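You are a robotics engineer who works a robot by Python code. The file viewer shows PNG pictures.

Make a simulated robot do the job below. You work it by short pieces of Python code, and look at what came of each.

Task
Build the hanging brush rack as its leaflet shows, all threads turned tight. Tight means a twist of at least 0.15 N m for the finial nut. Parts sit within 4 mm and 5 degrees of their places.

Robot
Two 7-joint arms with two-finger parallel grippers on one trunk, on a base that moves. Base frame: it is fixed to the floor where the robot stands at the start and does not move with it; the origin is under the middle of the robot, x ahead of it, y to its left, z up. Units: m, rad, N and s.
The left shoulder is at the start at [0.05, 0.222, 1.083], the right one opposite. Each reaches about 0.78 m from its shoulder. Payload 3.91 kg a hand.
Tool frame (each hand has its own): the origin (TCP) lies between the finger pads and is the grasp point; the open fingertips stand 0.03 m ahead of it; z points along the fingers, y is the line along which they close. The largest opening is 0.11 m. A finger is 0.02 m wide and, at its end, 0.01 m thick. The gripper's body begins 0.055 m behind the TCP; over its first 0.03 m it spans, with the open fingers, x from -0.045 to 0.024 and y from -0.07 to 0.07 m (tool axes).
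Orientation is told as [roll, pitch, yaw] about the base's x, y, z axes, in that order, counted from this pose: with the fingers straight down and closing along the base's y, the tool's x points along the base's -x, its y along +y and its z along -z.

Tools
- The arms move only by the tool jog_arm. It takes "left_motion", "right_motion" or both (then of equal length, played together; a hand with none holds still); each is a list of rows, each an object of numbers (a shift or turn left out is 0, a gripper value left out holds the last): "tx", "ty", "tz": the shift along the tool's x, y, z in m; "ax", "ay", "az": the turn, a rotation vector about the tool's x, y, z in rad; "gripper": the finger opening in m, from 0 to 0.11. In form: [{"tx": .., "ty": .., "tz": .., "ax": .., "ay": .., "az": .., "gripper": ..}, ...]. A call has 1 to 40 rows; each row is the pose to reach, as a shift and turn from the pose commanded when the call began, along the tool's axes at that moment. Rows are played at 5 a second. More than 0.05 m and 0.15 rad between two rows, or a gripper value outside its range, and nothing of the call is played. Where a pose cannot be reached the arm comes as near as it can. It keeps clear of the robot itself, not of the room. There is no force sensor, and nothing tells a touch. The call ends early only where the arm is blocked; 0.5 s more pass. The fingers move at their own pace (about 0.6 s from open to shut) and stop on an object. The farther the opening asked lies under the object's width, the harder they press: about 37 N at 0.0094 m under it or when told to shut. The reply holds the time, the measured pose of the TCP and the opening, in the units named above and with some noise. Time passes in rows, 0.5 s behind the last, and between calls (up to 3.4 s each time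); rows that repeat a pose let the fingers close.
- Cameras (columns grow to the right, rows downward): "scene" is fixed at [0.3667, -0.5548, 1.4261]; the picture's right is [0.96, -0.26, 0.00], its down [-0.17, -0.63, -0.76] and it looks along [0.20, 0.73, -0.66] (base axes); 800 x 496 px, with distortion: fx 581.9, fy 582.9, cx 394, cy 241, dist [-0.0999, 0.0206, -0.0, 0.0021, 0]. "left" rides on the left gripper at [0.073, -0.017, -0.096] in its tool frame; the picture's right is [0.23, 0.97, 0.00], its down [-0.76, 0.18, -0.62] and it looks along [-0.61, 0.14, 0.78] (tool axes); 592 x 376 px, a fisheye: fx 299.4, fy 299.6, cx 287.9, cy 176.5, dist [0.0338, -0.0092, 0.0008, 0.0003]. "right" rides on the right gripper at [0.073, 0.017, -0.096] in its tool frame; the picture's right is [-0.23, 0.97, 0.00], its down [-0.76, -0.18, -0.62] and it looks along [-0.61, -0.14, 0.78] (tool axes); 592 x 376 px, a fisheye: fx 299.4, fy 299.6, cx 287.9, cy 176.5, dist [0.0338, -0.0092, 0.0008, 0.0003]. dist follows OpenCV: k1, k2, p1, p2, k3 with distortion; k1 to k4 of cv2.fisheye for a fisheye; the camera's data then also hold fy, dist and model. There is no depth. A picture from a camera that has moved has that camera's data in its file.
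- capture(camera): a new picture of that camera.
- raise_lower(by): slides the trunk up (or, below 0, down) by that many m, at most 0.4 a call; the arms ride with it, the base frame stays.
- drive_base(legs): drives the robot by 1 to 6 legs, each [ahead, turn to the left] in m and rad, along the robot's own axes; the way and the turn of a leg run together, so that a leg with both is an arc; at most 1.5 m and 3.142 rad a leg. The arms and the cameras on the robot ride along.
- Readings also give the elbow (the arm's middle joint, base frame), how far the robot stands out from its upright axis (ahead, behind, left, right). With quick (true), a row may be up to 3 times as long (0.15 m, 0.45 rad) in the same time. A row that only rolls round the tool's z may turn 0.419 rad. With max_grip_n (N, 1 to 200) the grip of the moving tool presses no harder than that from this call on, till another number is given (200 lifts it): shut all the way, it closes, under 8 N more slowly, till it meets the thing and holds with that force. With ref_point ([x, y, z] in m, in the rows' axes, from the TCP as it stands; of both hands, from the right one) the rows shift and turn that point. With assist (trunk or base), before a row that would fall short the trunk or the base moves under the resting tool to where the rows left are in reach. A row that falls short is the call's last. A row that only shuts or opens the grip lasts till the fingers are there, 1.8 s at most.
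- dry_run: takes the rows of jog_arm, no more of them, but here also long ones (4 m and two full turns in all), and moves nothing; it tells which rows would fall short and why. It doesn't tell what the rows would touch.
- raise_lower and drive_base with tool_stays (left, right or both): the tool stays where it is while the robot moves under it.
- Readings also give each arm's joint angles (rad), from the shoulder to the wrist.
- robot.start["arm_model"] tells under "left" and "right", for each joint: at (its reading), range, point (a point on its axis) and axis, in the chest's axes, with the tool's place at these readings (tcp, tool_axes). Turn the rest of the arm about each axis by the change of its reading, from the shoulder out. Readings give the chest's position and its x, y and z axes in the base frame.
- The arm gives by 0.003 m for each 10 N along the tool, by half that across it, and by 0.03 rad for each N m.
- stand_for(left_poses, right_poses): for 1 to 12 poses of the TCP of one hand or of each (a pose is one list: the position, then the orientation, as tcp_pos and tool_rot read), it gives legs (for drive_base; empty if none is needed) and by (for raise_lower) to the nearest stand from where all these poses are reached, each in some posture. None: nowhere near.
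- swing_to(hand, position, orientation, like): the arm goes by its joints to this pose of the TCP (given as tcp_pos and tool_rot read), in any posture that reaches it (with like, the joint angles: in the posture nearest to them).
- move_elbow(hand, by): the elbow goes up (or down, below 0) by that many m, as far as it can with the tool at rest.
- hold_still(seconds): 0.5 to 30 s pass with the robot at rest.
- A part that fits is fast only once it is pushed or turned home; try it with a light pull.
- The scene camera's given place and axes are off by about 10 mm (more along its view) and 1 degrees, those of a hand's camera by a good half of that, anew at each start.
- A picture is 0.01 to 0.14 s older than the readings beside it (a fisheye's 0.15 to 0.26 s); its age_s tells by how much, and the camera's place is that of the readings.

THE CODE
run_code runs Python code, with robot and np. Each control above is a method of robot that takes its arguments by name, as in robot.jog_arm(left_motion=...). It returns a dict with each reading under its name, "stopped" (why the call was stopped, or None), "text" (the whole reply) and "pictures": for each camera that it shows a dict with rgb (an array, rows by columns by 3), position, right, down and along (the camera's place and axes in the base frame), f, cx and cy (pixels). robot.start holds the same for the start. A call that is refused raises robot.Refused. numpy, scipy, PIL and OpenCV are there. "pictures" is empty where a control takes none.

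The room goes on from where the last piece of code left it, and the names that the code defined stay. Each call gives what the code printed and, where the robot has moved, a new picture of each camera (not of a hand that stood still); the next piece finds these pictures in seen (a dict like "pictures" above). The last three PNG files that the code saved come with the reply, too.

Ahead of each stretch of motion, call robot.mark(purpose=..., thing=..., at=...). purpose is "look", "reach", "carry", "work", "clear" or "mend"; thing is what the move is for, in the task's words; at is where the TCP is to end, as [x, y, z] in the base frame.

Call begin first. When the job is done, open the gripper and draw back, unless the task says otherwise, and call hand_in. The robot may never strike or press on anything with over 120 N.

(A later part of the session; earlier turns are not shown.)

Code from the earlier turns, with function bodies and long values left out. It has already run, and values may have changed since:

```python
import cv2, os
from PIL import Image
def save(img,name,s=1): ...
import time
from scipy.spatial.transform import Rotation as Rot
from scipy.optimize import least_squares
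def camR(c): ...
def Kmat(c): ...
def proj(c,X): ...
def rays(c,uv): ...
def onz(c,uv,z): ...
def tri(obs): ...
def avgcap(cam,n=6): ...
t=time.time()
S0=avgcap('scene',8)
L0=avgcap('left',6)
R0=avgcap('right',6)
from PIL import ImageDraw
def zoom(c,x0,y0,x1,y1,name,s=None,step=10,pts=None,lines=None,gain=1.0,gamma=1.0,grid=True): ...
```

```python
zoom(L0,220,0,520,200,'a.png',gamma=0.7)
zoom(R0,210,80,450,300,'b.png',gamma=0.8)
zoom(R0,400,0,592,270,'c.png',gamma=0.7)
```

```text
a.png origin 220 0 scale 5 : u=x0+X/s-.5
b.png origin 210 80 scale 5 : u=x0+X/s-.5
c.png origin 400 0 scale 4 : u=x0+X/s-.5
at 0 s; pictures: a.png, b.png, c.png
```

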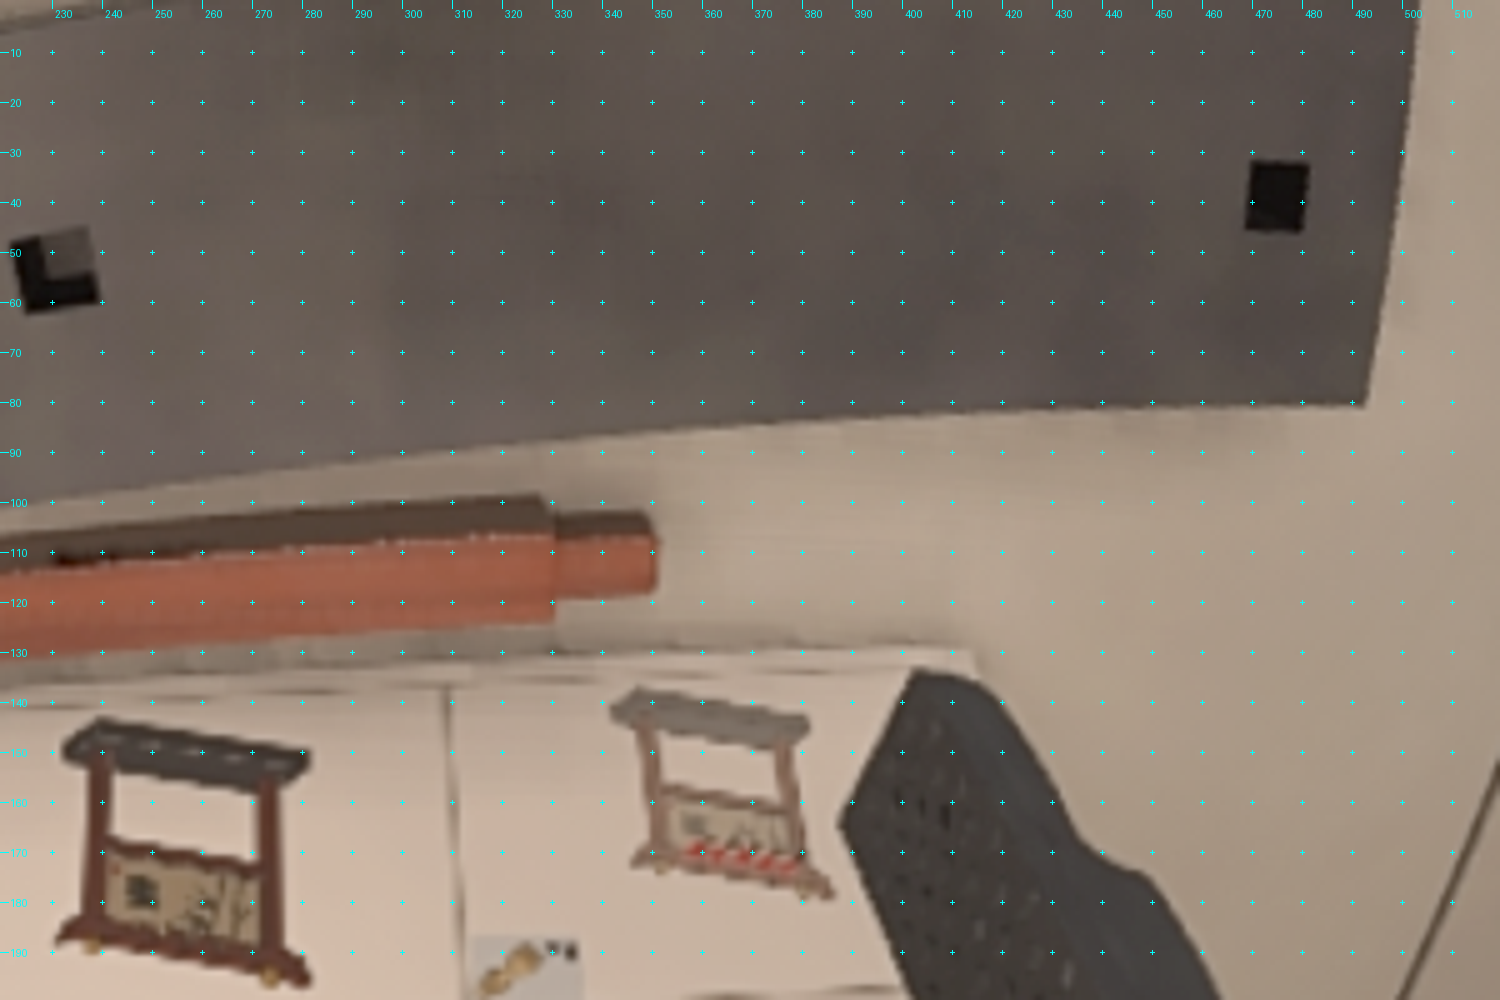

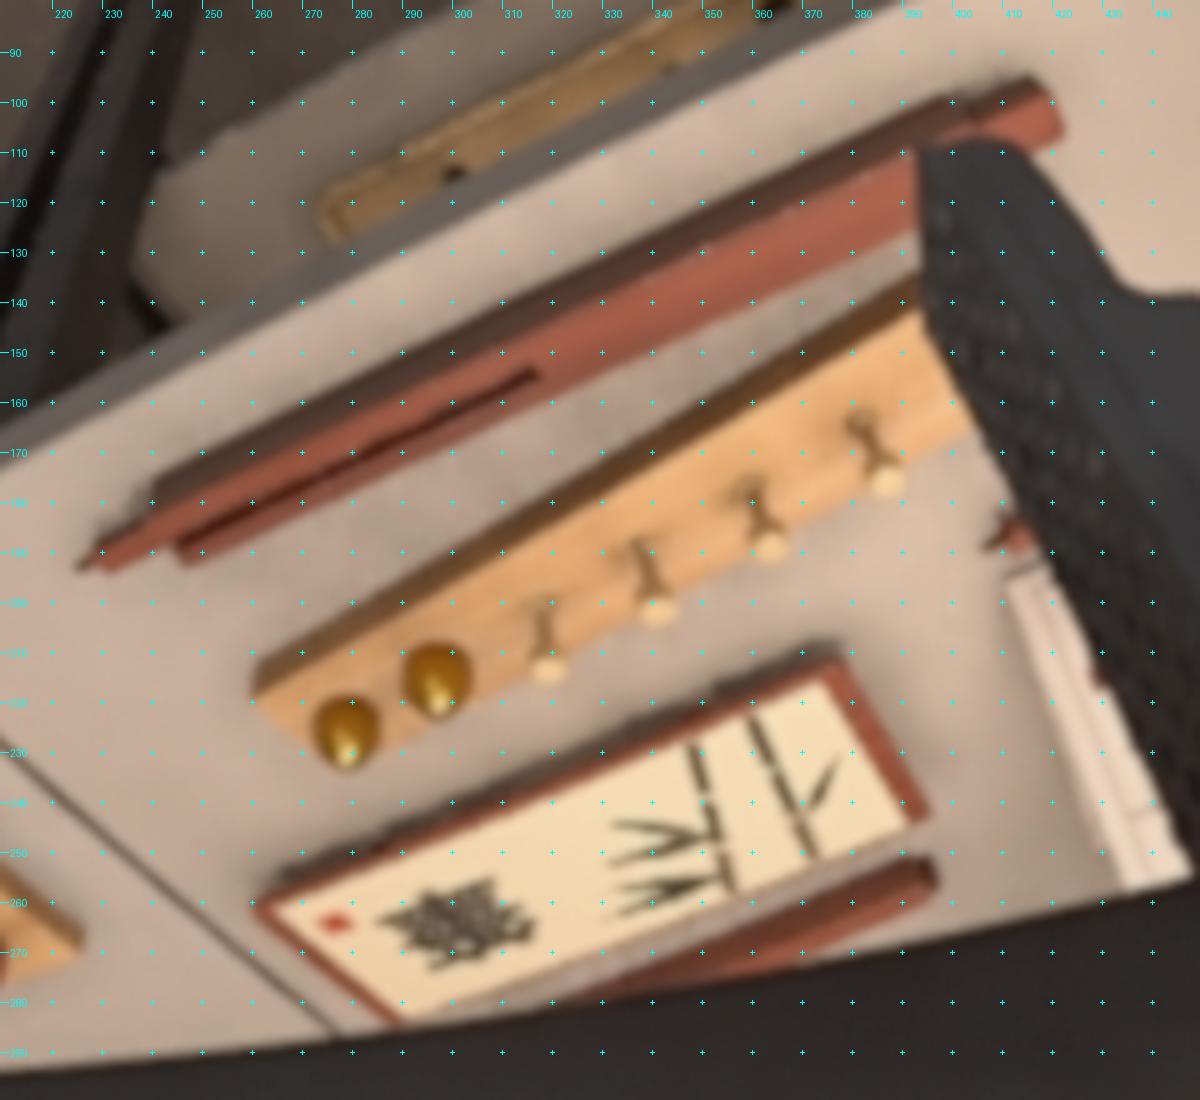

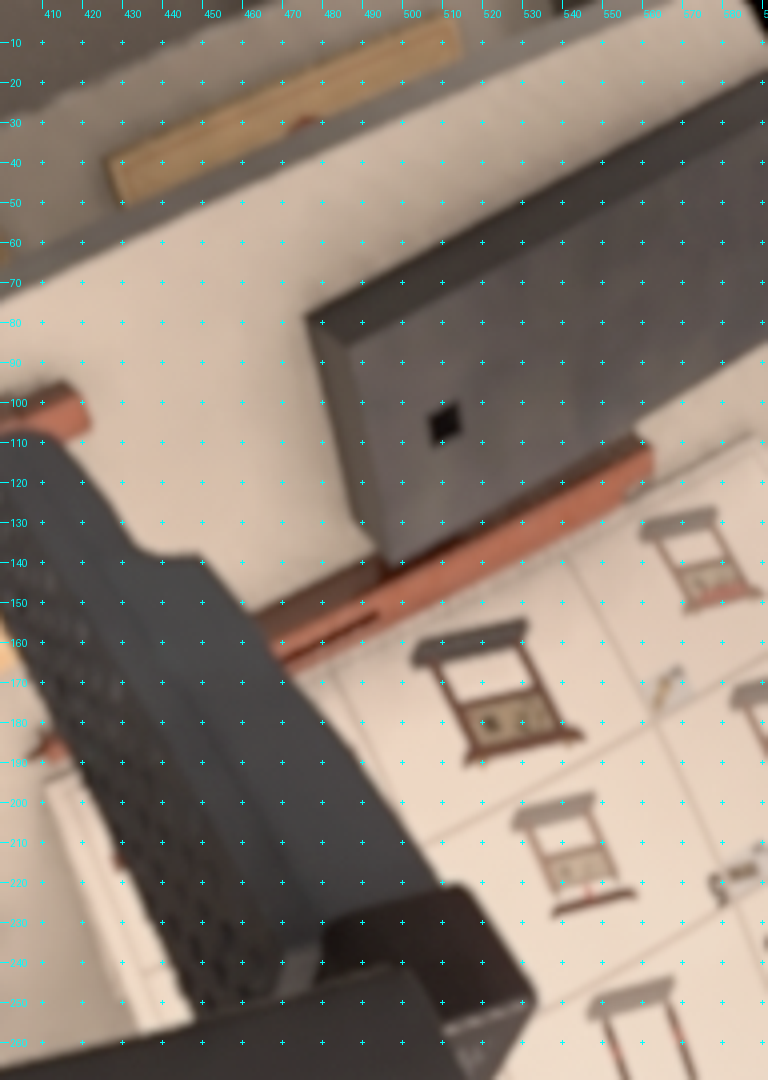

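```python
zoom(S0,470,230,710,400,'a.png',gamma=0.8)
zoom(S0,500,140,700,280,'b.png',gamma=0.6)
zoom(S0,340,0,570,200,'c.png',gamma=1.0)
```

```text
a.png origin 470 230 scale 6 : u=x0+X/s-.5
b.png origin 500 140 scale 7 : u=x0+X/s-.5
c.png origin 340 0 scale 6 : u=x0+X/s-.5
at 0 s; pictures: a.png, b.png, c.png
```

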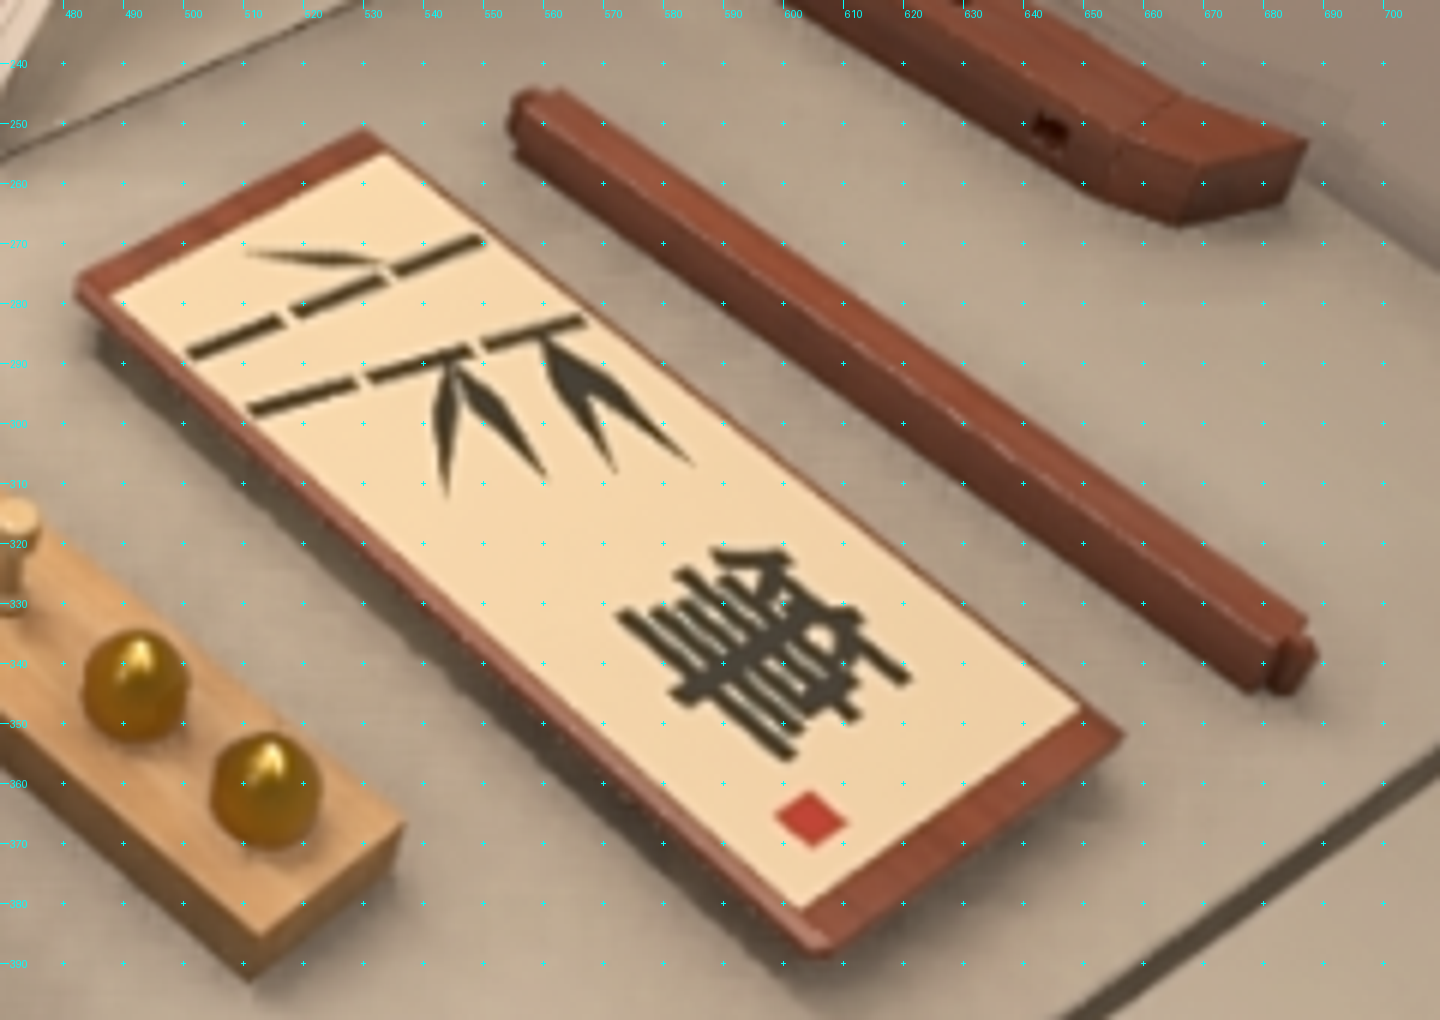

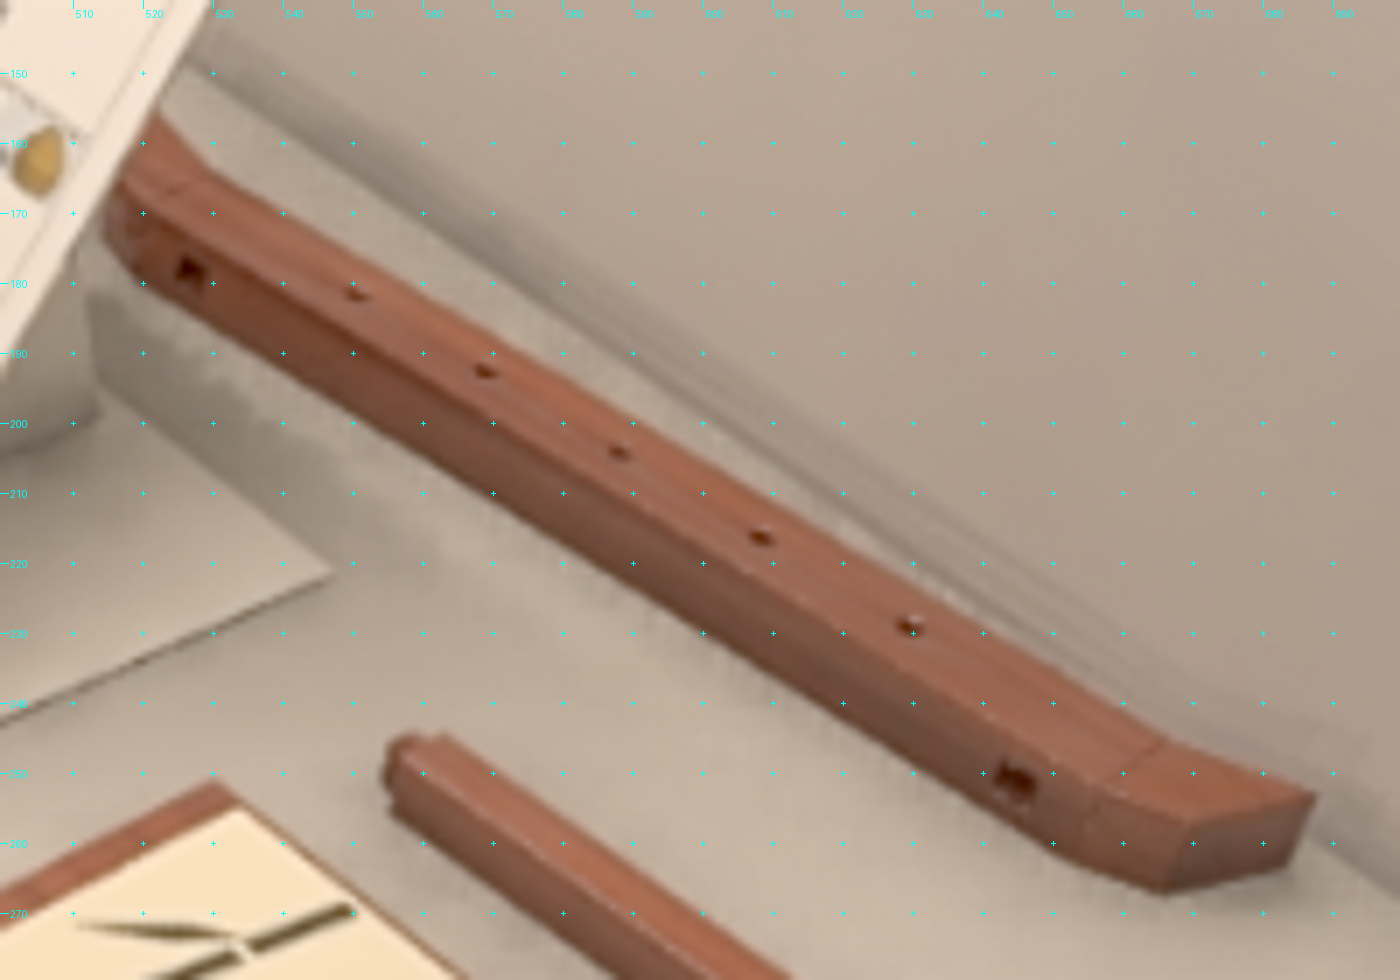

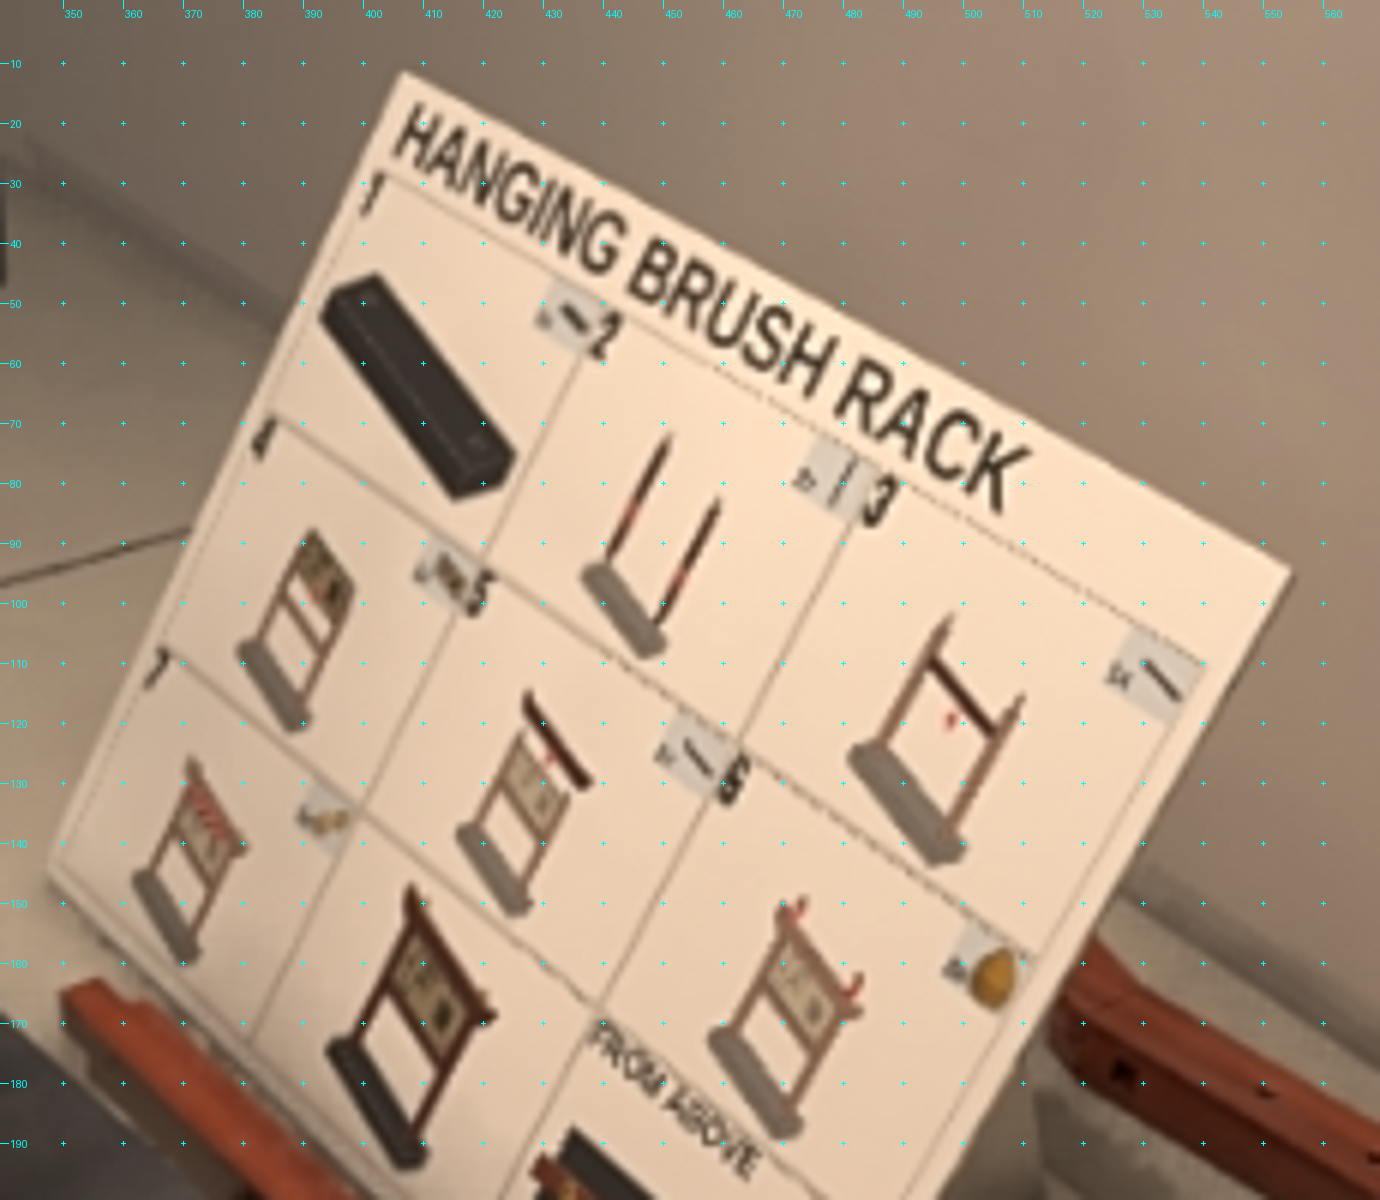

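```python
for i in range(3):
    r=robot.capture(camera='left'); p=r['pictures']['left']; print(p['position'],p['right'],p['down'],p['along'],p['age_s'], r['text'][:300])
CAL={'scene':np.zeros(6),'left':np.zeros(6),'right':np.zeros(6)}
def corr(c,name,x=None):
    x=CAL[name] if x is None else x
    R=camR(c); U,_,Vt=np.linalg.svd(R); R=U@Vt
    d=dict(c); d['position']=np.array(c['position'])+R@x[:3]; R2=R@Rot.from_rotvec(x[3:]).as_matrix()
    d['right'],d['down'],d['along']=R2.T; return d
VIEWS={'S0':('scene',S0),'L0':('left',L0),'R0':('right',R0)}
OBS={
'b_nr':{'S0':(329.5,224.9),'L0':(188.1,13.1),'R0':(486.5,85.8)},
'b_nr_b':{'S0':(331.2,239.2),'R0':(475.8,78.5)},
'b_fr':{'S0':(379.2,204.5),'L0':(210.5,102.3),'R0':(498.3,141)},
'b_fl':{'S0':(292.8,126.6),'L0':(492.5,80.7)},
'mR':{'S0':(344.9,204.5),'L0':(230.5,53.7),'R0':(510.8,105.5)},
'gB':{'S0':(396.6,204.2),'L0':(214.7,123.7),'R0':(494,153.3)},
'gA':{'S0':(405.3,333.8),'L0':(16.9,52.5),'R0':(317.1,154.3)},
'x1':{'S0':(399.9,134.5),'L0':(313.2,201.8),'R0':(563.8,180.3)},
'x2':{'S0':(439.1,167.4),'L0':(201.5,206.8)},
'p1':{'S0':(400.2,256.3),'L0':(80.7,85.7)},
'p2':{'S0':(416.7,270.0),'L0':(59.1,95.5),'R0':(386.9,175.7)},
'p3':{'S0':(434.3,284.2),'L0':(40.5,104.3),'R0':(363.5,188.9)},
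'p4':{'S0':(452.7,299.2),'L0':(24.5,112.5),'R0':(340.9,201.5)},
'p5':{'S0':(472.2,315.3),'L0':(10.7,119.9),'R0':(319.3,213.3)},
'h_nl':{'S0':(378.5,269.2),'L0':(100.5,52.5)},
'h_nr':{'S0':(513.2,385.7),'R0':(259.7,218.3)},
'seal':{'S0':(604.7,366.0),'R0':(276.7,264.1)},
'pic_nl':{'S0':(487.8,279.0),'R0':(373.9,215.5)},
'pic_nr':{'S0':(603.0,381.2),'R0':(263.5,261.5)},
'pic_fl':{'S0':(533.7,255.0),'R0':(391.5,243.7)},
}
LEVEL=[['b_nr','b_fr','b_fl','mR'],['p1','p2','p3','p4','p5'],['h_nl','h_nr'],['seal','pic_nl','pic_nr','pic_fl'],['gA','gB']]
def bundle(verbose=True,extra=None):
    names=list(OBS); cams=['scene','left','right']
    X0=[tri([(corr(VIEWS[v][1],VIEWS[v][0]),uv) for v,uv in OBS[n].items()])[0] for n in names]
    def res(x):
        cal={c:x[6*i:6*i+6] for i,c in enumerate(cams)}; X=dict(zip(names,x[18:].reshape(-1,3))); r=[]
        for v,(cn,c) in VIEWS.items():
            ns=[n for n in names if v in OBS[n]]
            if not ns: continue
            r.append(((proj(corr(c,cn,cal[cn]),[X[n] for n in ns])-np.array([OBS[n][v] for n in ns]))/0.5).ravel())
        r.append(cal['scene']/np.array([.007,.007,.012,.012,.012,.012]))
        for c in('left','right'): r.append(cal[c]/np.array([.004,.004,.005,.007,.007,.007]))
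        for g in LEVEL:
            z=np.array([X[n][2] for n in g]); r.append((z-z.mean())/0.0003)
        if extra: r.append(extra(cal,X))
        return np.concatenate(r)
    s=least_squares(res,np.r_[np.concatenate([CAL[c] for c in cams]),np.ravel(X0)],loss='soft_l1',f_scale=2,x_scale=0.01)
    for i,c in enumerate(cams): CAL[c]=s.x[6*i:6*i+6]
    X=dict(zip(names,s.x[18:].reshape(-1,3)))
    cov=np.linalg.inv(s.jac.T@s.jac); sd=np.sqrt(np.diag(cov))
    if verbose:
        for i,c in enumerate(cams): print(c,CAL[c],sd[6*i:6*i+6])
        for i,n in enumerate(names): print(n,X[n],sd[18+3*i:21+3*i],{v:np.round(proj(corr(VIEWS[v][1],VIEWS[v][0]),X[n])[0]-uv,1).tolist() for v,uv in OBS[n].items()})
    return X
PT=bundle()
```

```text
[0.3773 0.3078 1.1048] [-0.2291  0.9734  0.0004] [0.7618 0.1791 0.6225] [ 0.606   0.1429 -0.7826] 0.179 taken
[0.3773 0.3078 1.1048] [-0.2291  0.9734  0.0004] [0.7618 0.1791 0.6225] [ 0.606   0.1429 -0.7826] 0.179 taken
[0.3773 0.3078 1.1048] [-0.2291  0.9734  0.0004] [0.7618 0.1791 0.6225] [ 0.606   0.1429 -0.7826] 0.179 taken
scene [-0.0063  0.0018 -0.0055  0.0034 -0.0169 -0.0076] [0.0053 0.0048 0.009  0.0043 0.0051 0.0052]
left [-0.0016  0.0037  0.0009 -0.0038  0.002  -0.0016] [0.0037 0.0036 0.0036 0.006  0.0044 0.004 ]
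right [ 0.0008 -0.0022  0.0005  0.0077  0.0052  0.0049] [0.0032 0.0032 0.0035 0.0054 0.0048 0.0041]
b_nr [0.4393 0.2182 0.799 ] [0.0038 0.0034 0.0051] {'S0': [-0.1, 0.3], 'L0': [-0.0, -0.3], 'R0': [0.3, 0.6]}
b_nr_b [0.4402 0.2193 0.7664] [0.0039 0.004  0.0059] {'S0': [0.0, -0.0], 'R0': [-0.0, -0.0]}
b_fr [0.5361 0.2541 0.799 ] [0.0044 0.0037 0.0051] {'S0': [0.3, -0.3], 'L0': [0.1, 0.0], 'R0': [-0.4, -0.5]}
b_fl [0.4173 0.5728 0.799 ] [0.0043 0.0067 0.0052] {'S0': [-0.0, 0.1], 'L0': [0.0, 0.0]}
mR [0.4756 0.2685 0.799 ] [0.004  0.0037 0.0051] {'S0': [-0.1, 0.2], 'L0': [-0.1, 0.1], 'R0': [0.2, -0.1]}
gB [0.5693 0.26   0.7883] [0.0047 0.0038 0.0053] {'S0': [0.1, -0.1], 'L0': [-0.1, 0.0], 'R0': [0.2, -0.1]}
gA [ 0.5056 -0.0373  0.7884] [0.0041 0.0034 0.0053] {'S0': [0.4, -0.5], 'L0': [0.1, 0.2], 'R0': [-0.4, -0.9]}
x1 [0.6098 0.3923 0.8519] [0.0052 0.0048 0.005 ] {'S0': [-0.2, 0.1], 'L0': [0.0, 0.1], 'R0': [-0.1, 0.0]}
x2 [0.6483 0.2629 0.8532] [0.0053 0.0038 0.0049] {'S0': [0.2, -0.2], 'L0': [-0.0, -0.2]}
p1 [0.5318 0.0938 0.8153] [0.0042 0.0031 0.005 ] {'S0': [-0.2, -0.0], 'L0': [-0.1, 0.2]}
p2 [0.5485 0.0574 0.8153] [0.0043 0.0032 0.005 ] {'S0': [0.0, -0.0], 'L0': [0.0, -0.1], 'R0': [-0.0, 0.1]}
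p3 [0.5653 0.0211 0.8153] [0.0045 0.0033 0.005 ] {'S0': [-0.0, 0.1], 'L0': [0.1, -0.0], 'R0': [0.0, 0.1]}
p4 [ 0.582  -0.015   0.8154] [0.0046 0.0034 0.005 ] {'S0': [0.0, 0.1], 'L0': [0.1, -0.0], 'R0': [0.1, -0.0]}
p5 [ 0.5987 -0.0512  0.8153] [0.0048 0.0036 0.0051] {'S0': [0.0, -0.0], 'L0': [-0.1, 0.1], 'R0': [0.1, -0.1]}
h_nl [0.4996 0.1058 0.7838] [0.0041 0.0031 0.0053] {'S0': [0.2, 0.2], 'L0': [0.1, -0.1]}
h_nr [ 0.6204 -0.1569  0.7836] [0.0051 0.0045 0.0053] {'S0': [-0.3, 0.1], 'R0': [0.0, 0.7]}
seal [ 0.7545 -0.1613  0.7853] [0.0064 0.0048 0.0056] {'S0': [0.1, 0.0], 'R0': [0.0, -0.3]}
pic_nl [0.6603 0.0398 0.7852] [0.0054 0.0035 0.0056] {'S0': [-0.2, -0.2], 'R0': [-0.2, 0.2]}
pic_nr [ 0.7394 -0.1839  0.7854] [0.0063 0.0049 0.0056] {'S0': [0.1, 0.4], 'R0': [0.6, -0.4]}
pic_fl [0.7542 0.0734 0.7852] [0.0064 0.0038 0.0056] {'S0': [-0.4, -0.2], 'R0': [-0.2, 0.7]}
at 0 s; pictures: none, as the robot has not moved
```

```python
def C(v): 
    cn,c=VIEWS[v]; return corr(c,cn)
s0=C('S0'); l0=C('L0'); r0=C('R0')
ZT=0.7665
def show(name,c,uv,z):
    X=onz(c,uv,z); print(name); print(X); return X
mL=show('mortise L',l0,[(469.7,31.5),(481.5,32.1),(480.1,46.1),(468.5,45.5)],0.799)
mR=show('mortise R',l0,[(221.5,47.9),(236.7,44.7),(239.3,59.9),(224.7,62.5)],0.799)
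print('sides',[np.linalg.norm(m[i]-m[i-1]) for m in (mL,mR) for i in range(4)])
d=mL.mean(0)-mR.mean(0); print('spacing',np.linalg.norm(d),np.degrees(np.arctan2(-d[0],d[1])),mL.mean(0),mR.mean(0))
print('base',np.linalg.norm(PT['b_nr']-PT['b_fr']),np.linalg.norm(PT['b_fl']-PT['b_fr']))
def plan(c,z,x0,x1,y0,y1,res=0.001):
    xs=np.arange(x1,x0,-res); ys=np.arange(y1,y0,-res)
    Y,X=np.meshgrid(ys,xs); uv=proj(c,np.c_[X.ravel(),Y.ravel(),np.full(X.size,z)]).astype(np.float32)
    im=cv2.remap(c['rgb'],uv[:,0].reshape(X.shape),uv[:,1].reshape(X.shape),cv2.INTER_CUBIC)
    im=Image.fromarray(im); d=ImageDraw.Draw(im)
    for x in np.arange(np.ceil(x0*20)/20,x1,0.05):
        for y in np.arange(np.ceil(y0*20)/20,y1,0.05):
            U,V=(y1-y)/res,(x1-x)/res; d.line([(U-3,V),(U+3,V)],fill=(0,255,255)); d.line([(U,V-3),(U,V+3)],fill=(0,255,255))
        d.text((0,(x1-x)/res),'%.2f'%x,fill=(0,255,255))
    for y in np.arange(np.ceil(y0*20)/20,y1,0.05): d.text(((y1-y)/res,0),'%.2f'%y,fill=(0,255,255))
    return im
plan(s0,0.788,0.3,1.1,-0.4,0.8,0.0008).save('a.png')
# leaflet plane
print('leaflet corners on table',onz(s0,[(462.8,258),(347.4,146),(546.5,221)],ZT))
a=robot.capture(camera='scene')['pictures']['scene']['rgb'].astype(int); b=robot.capture(camera='scene')['pictures']['scene']['rgb'].astype(int); print(np.abs(a-b).mean())
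```

```text
mortise L
[[0.3762 0.5114 0.799 ]
 [0.3704 0.5265 0.799 ]
 [0.386  0.5327 0.799 ]
 [0.3915 0.5175 0.799 ]]
mortise R
[[0.4709 0.2582 0.799 ]
 [0.4646 0.2733 0.799 ]
 [0.4805 0.2787 0.799 ]
 [0.4863 0.2639 0.799 ]]
sides [np.float64(0.01644759556981654), np.float64(0.01620667565494445), np.float64(0.016722828214056462), np.float64(0.016201275166318245), np.float64(0.0163694199056778), np.float64(0.016405627971536774), np.float64(0.01675543785464097), np.float64(0.015973258512215874)]
spacing 0.2705426338340838 20.454651485941024 [0.381 0.522 0.799] [0.4756 0.2685 0.799 ]
base 0.10322841890276173 0.3401689127079182
leaflet corners on table [[0.6468 0.1147 0.7665]
 [0.5255 0.5159 0.7665]
 [0.8277 0.1702 0.7665]]
0.8651864919354839
at 0 s; pictures: a.png
```

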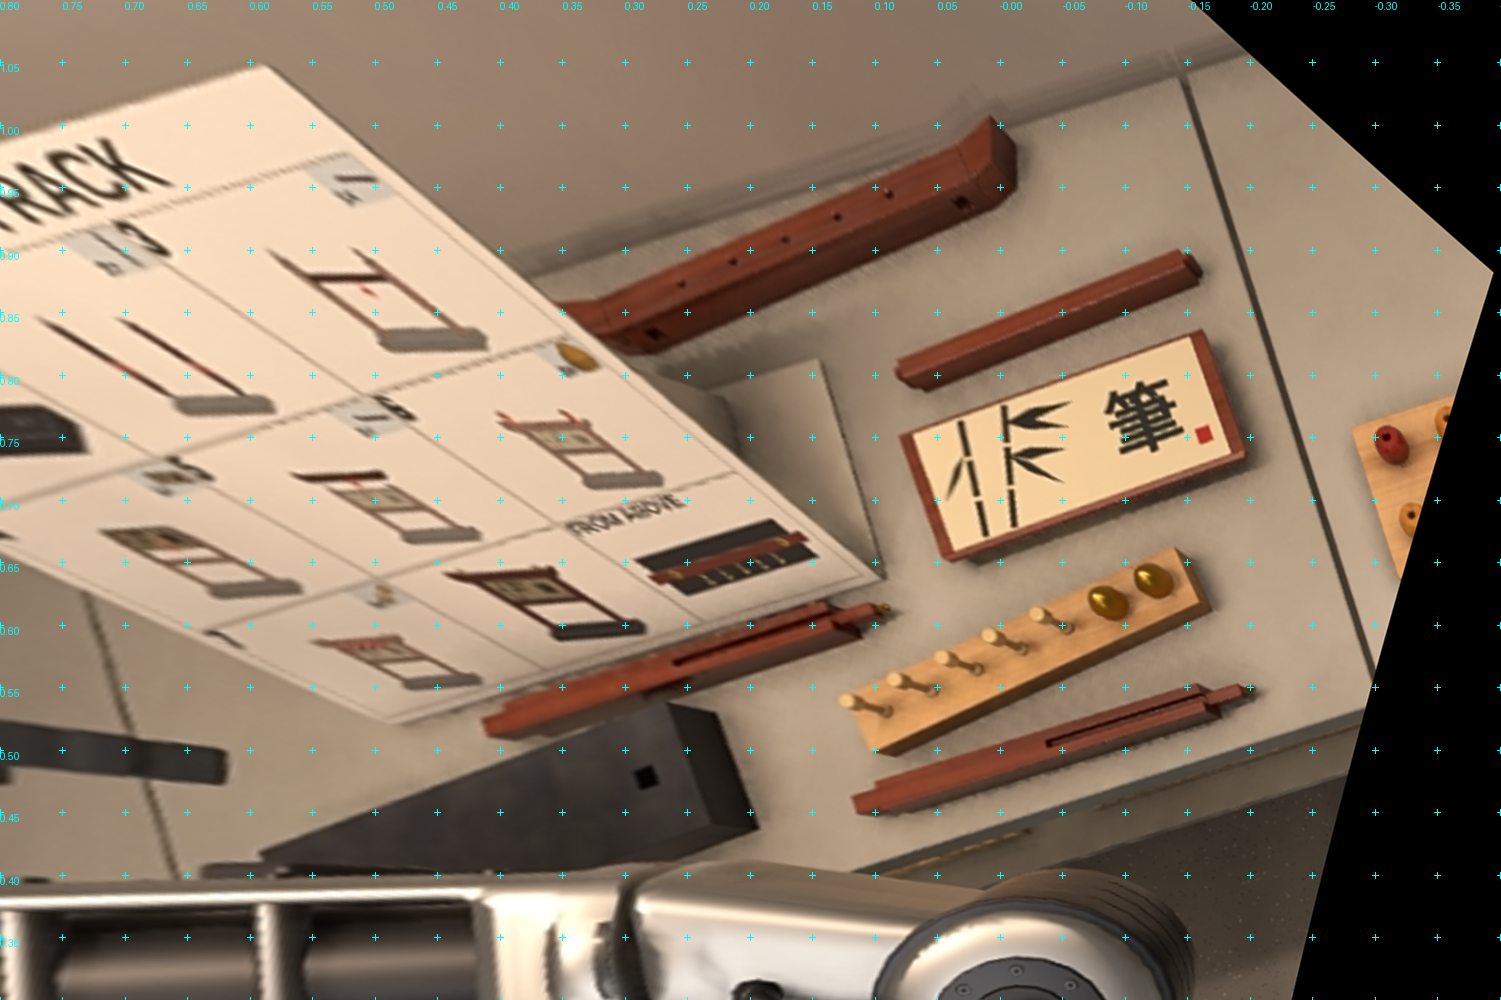

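```python
TH=np.radians(20.45); U=np.array([np.cos(TH),np.sin(TH),0]); V=np.array([-np.sin(TH),np.cos(TH),0]); Z=np.array([0,0,1.])
RT=np.array([U,V,Z]).T
def uvz(X): return np.array(X)@RT
def xyz(u,v=None,z=None):
    p=np.array(u,float) if v is None else np.array([u,v,z],float)
    return p@RT.T
zoom(S0,0,230,480,496,'a.png',gamma=0.5,step=20)
zoom(S0,0,0,400,320,'b.png',gamma=0.5,step=20)
zoom(R0,0,0,592,376,'c.png',gamma=0.55,step=20)
print('edge',uvz(onz(s0,[(320,274),(400,378),(488,495)],ZT)))
print('left table edge',uvz(onz(s0,[(50,194),(205,142)],ZT)))
print('seams',uvz(onz(s0,[(765,316),(510,495),(283,114),(368,88)],ZT)))
```

```text
a.png origin 0 230 scale 3 : u=x0+X/s-.5
b.png origin 0 0 scale 3 : u=x0+X/s-.5
c.png origin 0 0 scale 2 : u=x0+X/s-.5
edge [[ 0.4298 -0.014   0.7665]
 [ 0.4188 -0.2571  0.7665]
 [ 0.4066 -0.453   0.7665]]
left table edge [[0.0904 0.5029 0.7665]
 [0.4244 0.5012 0.7665]]
seams [[ 0.9473 -0.4954  0.7665]
 [ 0.4276 -0.4681  0.7665]
 [ 0.623   0.5126  0.7665]
 [ 0.8598  0.5088  0.7665]]
at 0 s; pictures: a.png, b.png, c.png
```

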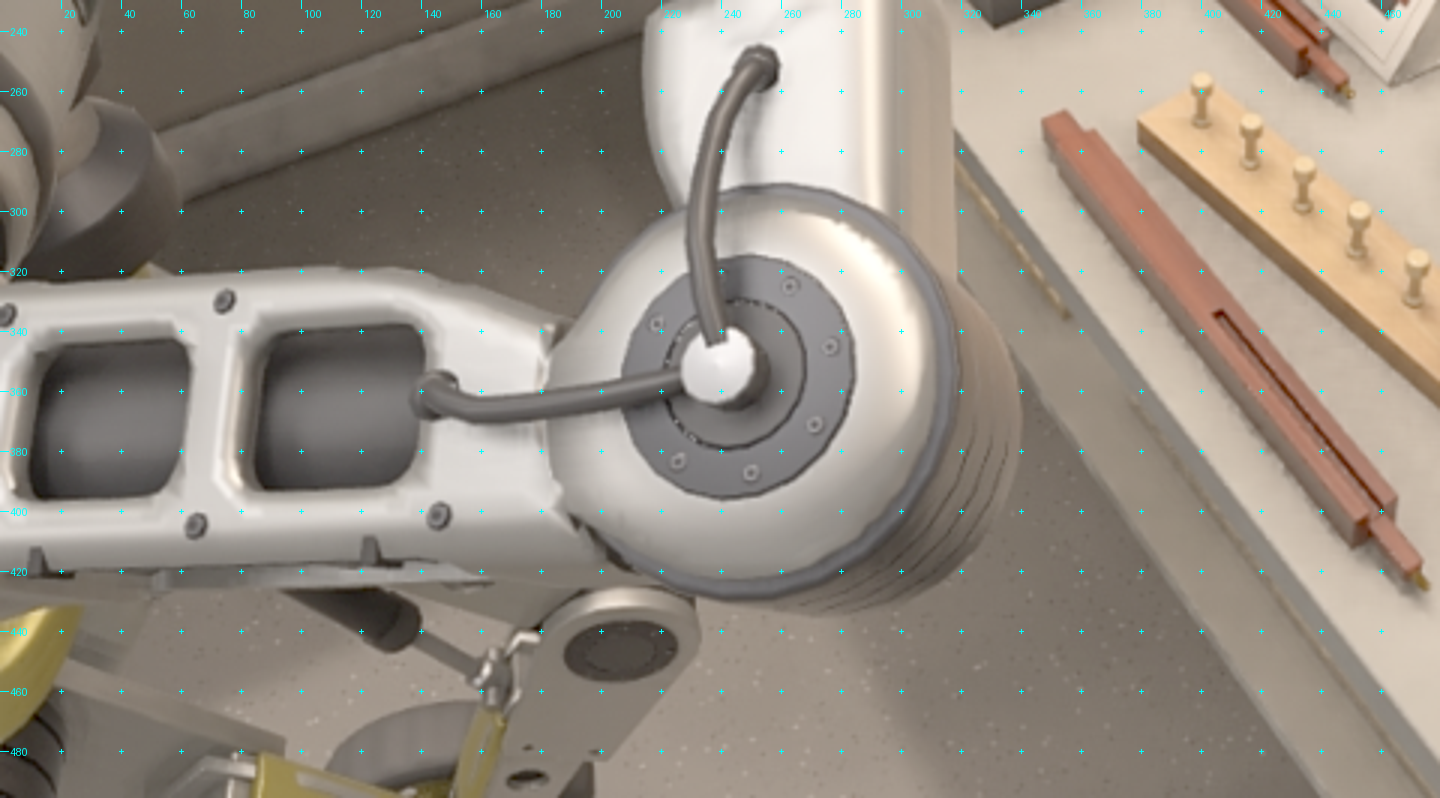

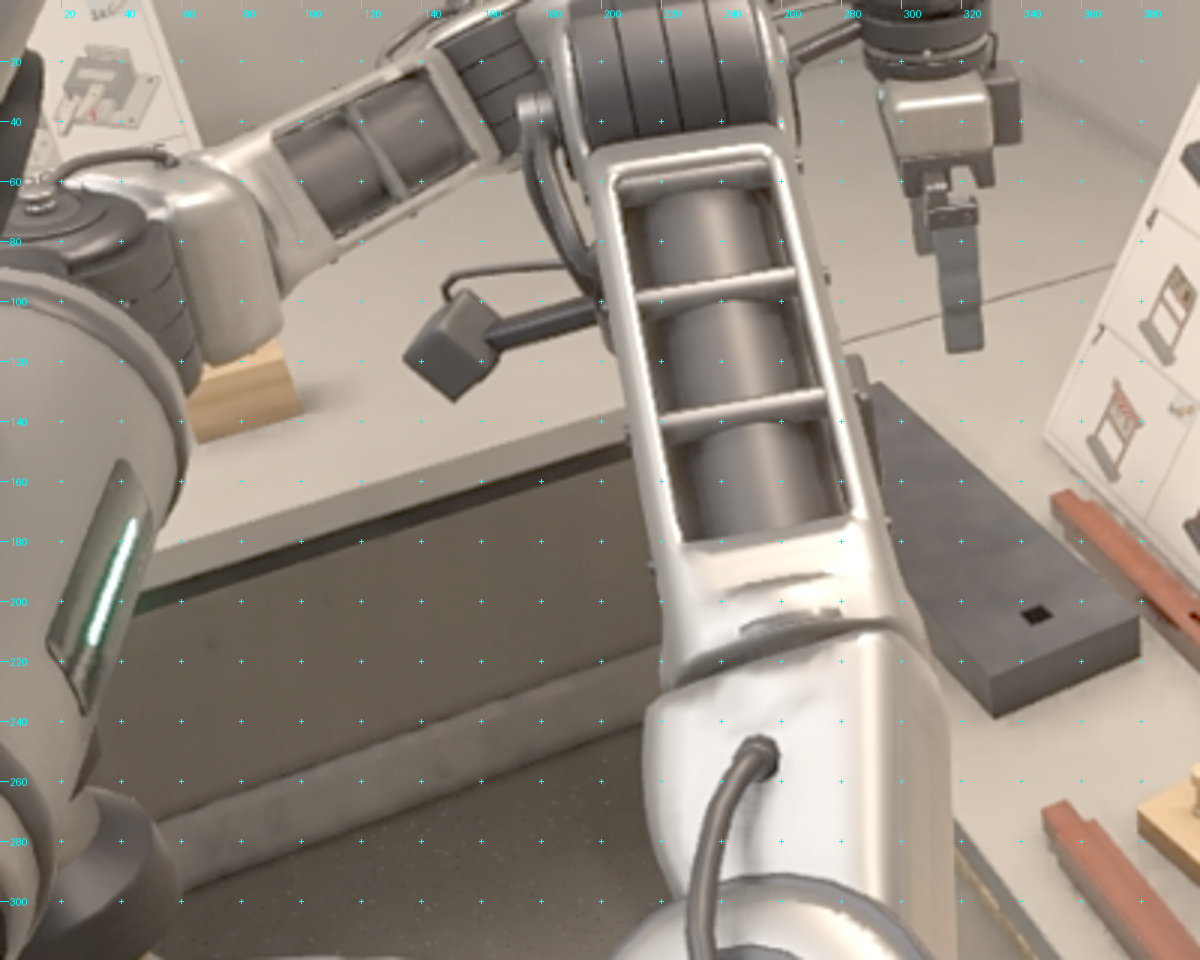

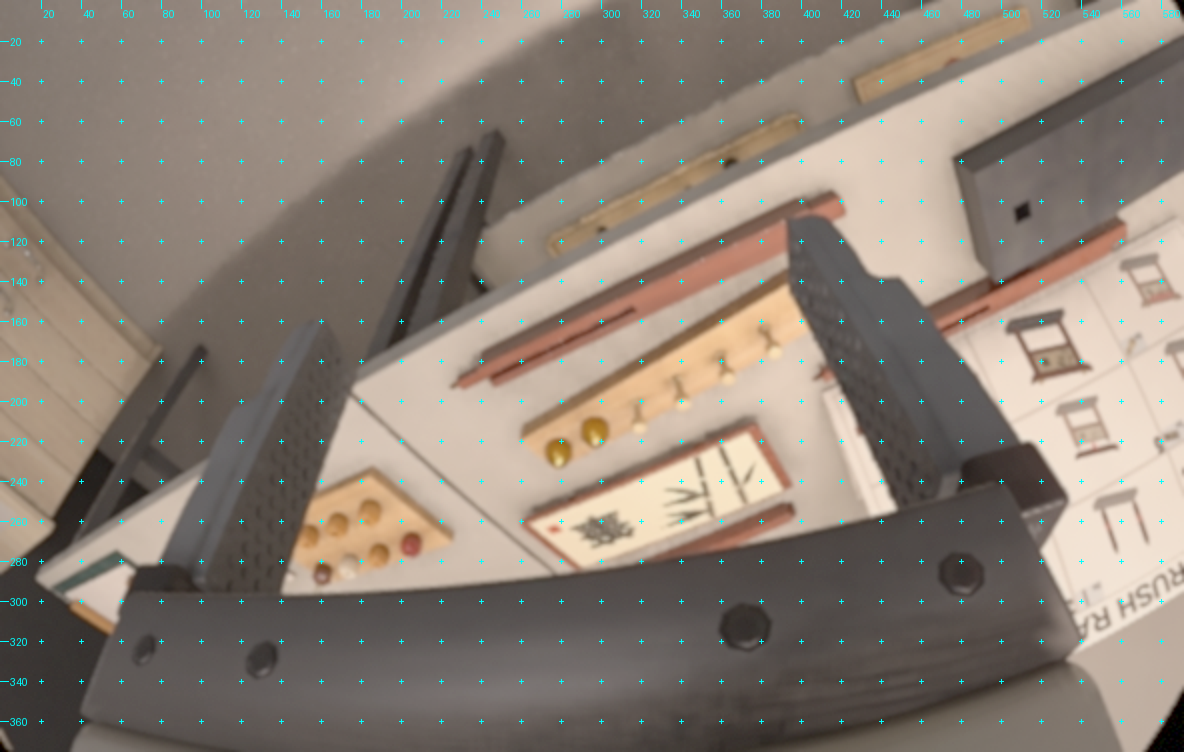

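```python
AM=robot.start['arm_model']
R_HOME=np.diag([-1.,1,-1])
def rpy2R(rpy): return Rot.from_euler('xyz',rpy).as_matrix()@R_HOME
def R2rpy(R): return Rot.from_matrix(R@R_HOME.T).as_euler('xyz')
def rodr(a,t):
    K=np.array([[0,-a[2],a[1]],[a[2],0,-a[0]],[-a[1],a[0],0]]); return np.eye(3)+np.sin(t)*K+(1-np.cos(t))*K@K
MOD={}
for h in('left','right'):
    m=AM[h]; ax=np.array(m['axis'],float); ax/=np.linalg.norm(ax,axis=1)[:,None]
    T=np.array(m['tool_axes'],float).T; u_,_,vt=np.linalg.svd(T)
    MOD[h]=dict(at=np.array(m['at']),rng=np.array(m['range']),pt=np.array(m['point'],float),ax=ax,tcp=np.array(m['tcp'],float),R=u_@vt)
def fk(h,q,full=False):
    m=MOD[h]; R=np.eye(3); t=np.zeros(3); pts=[]; axs=[]
    for i in range(7):
        pts.append(R@m['pt'][i]+t); axs.append(R@m['ax'][i])
        Ri=rodr(m['ax'][i],q[i]-m['at'][i]); t=R@(m['pt'][i]-Ri@m['pt'][i])+t; R=R@Ri
    p=R@m['tcp']+t; Rt=R@m['R']
    return (p,Rt,np.array(pts),np.array(axs)) if full else (p,Rt)
def ik(h,p,R,q0,it=60,margin=0.02):
    m=MOD[h]; q=np.clip(np.array(q0,float),m['rng'][:,0]+margin,m['rng'][:,1]-margin); lo=m['rng'][:,0]+margin; hi=m['rng'][:,1]-margin
    for k in range(it):
        pc,Rc,pts,axs=fk(h,q,True); e=np.r_[p-pc,0.3*Rot.from_matrix(R@Rc.T).as_rotvec()]
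        if np.linalg.norm(e)<1e-5: break
        J=np.r_[np.cross(axs,pc-pts).T,0.3*axs.T]; act=np.ones(7,bool)
        for _ in range(3):
            Ja=J*act; dq=Ja.T@np.linalg.solve(Ja@Ja.T+1e-4*np.eye(6),e)
            bad=act&(((q<=lo+1e-9)&(dq<0))|((q>=hi-1e-9)&(dq>0)))
            if not bad.any(): break
            act&=~bad
        dq*=min(1,0.4/max(np.abs(dq).max(),1e-9)); q=np.clip(q+dq,lo,hi)
    return q,np.linalg.norm(e)
def chest(x,y,th,z): return np.array([x,y,z]),Rot.from_euler('z',th).as_matrix()
def to_chest(ch,p,R): return ch[1].T@(np.array(p)-ch[0]),ch[1].T@R
print(fk('left',robot.start['left_joint angles']))
for z in(0.05,0.15,0.3,0.45,0.6): print(z,onz(s0,[(207,446),(232,440),(135,480),(30,440)],z).round(3).tolist())
print('left table top edge',uvz(onz(s0,[(52,183),(205,135)],ZT)))
print('postA',uvz(onz(s0,[(364.3,272.3),(465,394.8),(452,402.5),(405.3,333.8)],0.7885)))
print('postA L',uvz(onz(l0,[(89.5,15),(94,33.2),(16.9,52.5)],0.7885)), uvz(onz(l0,[(109.8,12.2),(111.8,24.7)],0.7855)))
print('postA end',uvz(onz(s0,[(346.8,268.8),(354.8,265.5)],0.7855)),uvz(onz(s0,[(473,415.8),(468.5,418.8)],0.7825)),uvz(onz(s0,[(475.3,425)],0.7775)))
print('postB',uvz(onz(s0,[(364,166.5),(442.5,240.3),(432,246),(396.6,204.2)],0.7885)),uvz(onz(l0,[(330,106),(330.5,124),(351,106.5),(351,117.5)],0.7885)),uvz(onz(s0,[(449.8,260.7)],0.7775)))
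print('panel',uvz(onz(s0,[(482.5,275.2),(530.3,250.5),(656.8,351.8),(606,385.5)],0.7853)))
for z in(0.7805,0.7845): print('rail',uvz(onz(s0,[(563,244.3),(687,332.5),(680.5,337.5),(556,249.5)],z)),uvz(onz(s0,[(555,255.5),(678,345)],ZT)))
for z in(0.7885,0.7925):print('beam',uvz(onz(s0,[(550.7,181.5),(569,192.6),(588,204),(608.3,216.2),(629.7,229),(656.5,252),(666.3,245.3),(669,256.7),(687.5,253)],z)))
print('beam bottom',uvz(onz(s0,[(520,181),(653,262.3),(666,267.3),(683.3,262.8)],ZT)))
```

```text
(array([ 0.4496,  0.3256, -0.0738]), array([[-1.    , -0.0012, -0.001 ],
       [-0.0012,  1.    ,  0.0001],
       [ 0.001 ,  0.0001, -1.    ]]))
0.05 [[0.068, 0.32, 0.05], [0.134, 0.322, 0.05], [-0.117, 0.263, 0.05], [-0.413, 0.444, 0.05]]
0.15 [[0.089, 0.256, 0.15], [0.15, 0.258, 0.15], [-0.082, 0.203, 0.15], [-0.357, 0.371, 0.15]]
0.3 [[0.121, 0.16, 0.3], [0.175, 0.163, 0.3], [-0.03, 0.114, 0.3], [-0.273, 0.262, 0.3]]
0.45 [[0.152, 0.065, 0.45], [0.199, 0.067, 0.45], [0.021, 0.025, 0.45], [-0.189, 0.153, 0.45]]
0.6 [[0.184, -0.031, 0.6], [0.224, -0.029, 0.6], [0.073, -0.065, 0.6], [-0.105, 0.044, 0.6]]
left table top edge [[0.1011 0.5425 0.7665]
 [0.4353 0.5307 0.7665]]
postA [[ 0.4799 -0.0721  0.7885]
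 [ 0.4632 -0.3401  0.7885]
 [ 0.4421 -0.3395  0.7885]
 [ 0.4597 -0.2121  0.7885]]
postA L [[ 0.457  -0.0706  0.7885]
 [ 0.4796 -0.0723  0.7885]
 [ 0.4605 -0.2115  0.7885]] [[ 0.4627 -0.0447  0.7855]
 [ 0.4774 -0.0469  0.7855]]
postA end [[ 0.4628 -0.0465  0.7855]
 [ 0.4774 -0.0473  0.7855]] [[ 0.4542 -0.3675  0.7825]
 [ 0.4468 -0.3676  0.7825]] [[ 0.4503 -0.3773  0.7775]]
postB [[ 0.6418  0.183   0.7885]
 [ 0.6297 -0.0824  0.7885]
 [ 0.6063 -0.0838  0.7885]
 [ 0.6239  0.0445  0.7885]] [[0.6187 0.1852 0.7885]
 [0.6429 0.1846 0.7885]
 [0.6218 0.2101 0.7885]
 [0.6365 0.2099 0.7885]] [[ 0.6159 -0.12    0.7775]]
panel [[ 0.6314 -0.1826  0.7853]
 [ 0.7357 -0.1841  0.7853]
 [ 0.7303 -0.4422  0.7853]
 [ 0.6268 -0.4371  0.7853]]
rail [[ 0.7973 -0.2016  0.7805]
 [ 0.8016 -0.4452  0.7805]
 [ 0.7854 -0.4452  0.7805]
 [ 0.7776 -0.204   0.7805]] [[ 0.7785 -0.2041  0.7665]
 [ 0.7839 -0.4472  0.7665]]
rail [[ 0.7933 -0.2044  0.7845]
 [ 0.7975 -0.4465  0.7845]
 [ 0.7814 -0.4464  0.7845]
 [ 0.7737 -0.2067  0.7845]] [[ 0.7785 -0.2041  0.7665]
 [ 0.7839 -0.4472  0.7665]]
beam [[ 0.9075 -0.0663  0.7885]
 [ 0.9093 -0.1115  0.7885]
 [ 0.9115 -0.156   0.7885]
 [ 0.9137 -0.2014  0.7885]
 [ 0.9163 -0.2469  0.7885]
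 [ 0.9044 -0.3121  0.7885]
 [ 0.9329 -0.3114  0.7885]
 [ 0.912  -0.3317  0.7885]
 [ 0.9462 -0.3446  0.7885]]
beam [[ 0.9027 -0.0699  0.7925]
 [ 0.9045 -0.1148  0.7925]
 [ 0.9066 -0.1591  0.7925]
 [ 0.9089 -0.2042  0.7925]
 [ 0.9115 -0.2495  0.7925]
 [ 0.8997 -0.3142  0.7925]
 [ 0.928  -0.3135  0.7925]
 [ 0.9072 -0.3337  0.7925]
 [ 0.9411 -0.3465  0.7925]]
beam bottom [[ 0.8845 -0.01    0.7665]
 [ 0.9034 -0.3133  0.7665]
 [ 0.9114 -0.334   0.7665]
 [ 0.9457 -0.3448  0.7665]]
at 0 s; pictures: none, as the robot has not moved
```

```python
def mount_nom(h):
    sg=-1 if h=='left' else 1
    al=np.array([-0.606,-sg*0.1417,0.7828]); al/=np.linalg.norm(al)
    rt=np.array([-sg*0.228,0.9737,0]); rt-=al*(rt@al); rt/=np.linalg.norm(rt)
    return dict(position=np.array([0.073,sg*0.017,-0.096]),right=rt,down=np.cross(al,rt),along=al,f=299.4,fy=299.6,cx=287.9,cy=176.5,dist=L0['dist'],model='fisheye')
for h,c in(('left',L0),('right',R0)):
    m=corr(mount_nom(h),h)
    pts=[(x,y,0.03) for y in(-0.055,0.055,-0.065,0.065) for x in(0.01,-0.01)]
    lines=[proj(m,[(x,y,z) for z in np.linspace(0.03,-0.055,18)]) for y in(-0.055,0.055) for x in(0.01,-0.01)]
    lines+=[proj(m,[(0.024,y,-0.055) for y in np.linspace(-.07,.07,29)])]
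    print(proj(m,pts))
    zoom(c,0,60,592,376,h+'.png',s=3,gamma=0.5,pts=proj(m,pts),lines=lines,step=20)
# leaflet plane
A_=np.array([PT['x1'],PT['x2'],onz(s0,[(462.8,258)],ZT)[0]]); nL=np.cross(A_[1]-A_[0],A_[2]-A_[0]); nL/=np.linalg.norm(nL); print(uvz(nL))
def onplane(c,uv,p0,n):
    D=rays(c,uv); p=np.array(c['position']); t=((np.array(p0)-p)@n)/(D@n); return p+D*t[:,None]
print(uvz(onplane(s0,[(406.3,11),(555,94.5),(347.4,144.5),(462.8,258)],A_[0],nL)))
print(uvz(onplane(l0,[(414.5,130)],A_[0],nL)))
```

```text
[[180.6914  87.4942]
 [178.9232 124.0378]
 [399.2976 134.174 ]
 [384.0687 164.5939]
 [160.8636  84.4111]
 [160.383  120.8442]
 [415.3788 138.5404]
 [399.608  168.0558]]
left.png origin 0 60 scale 3 : u=x0+X/s-.5
[[175.6571 149.2433]
 [191.0856 179.0171]
 [394.5589 102.9437]
 [396.0348 138.7757]
 [159.549  153.3725]
 [175.5401 182.2772]
 [414.3863  99.6421]
 [414.5364 135.3941]]
right.png origin 0 60 scale 3 : u=x0+X/s-.5
[ 0.8928 -0.0643 -0.4458]
[[ 0.8096  0.2766  1.037 ]
 [ 0.7799 -0.1403  1.0377]
 [ 0.6763  0.306   0.7658]
 [ 0.6461 -0.1185  0.7665]]
[[0.6759 0.304  0.7654]]
at 0 s; pictures: left.png, right.png
```

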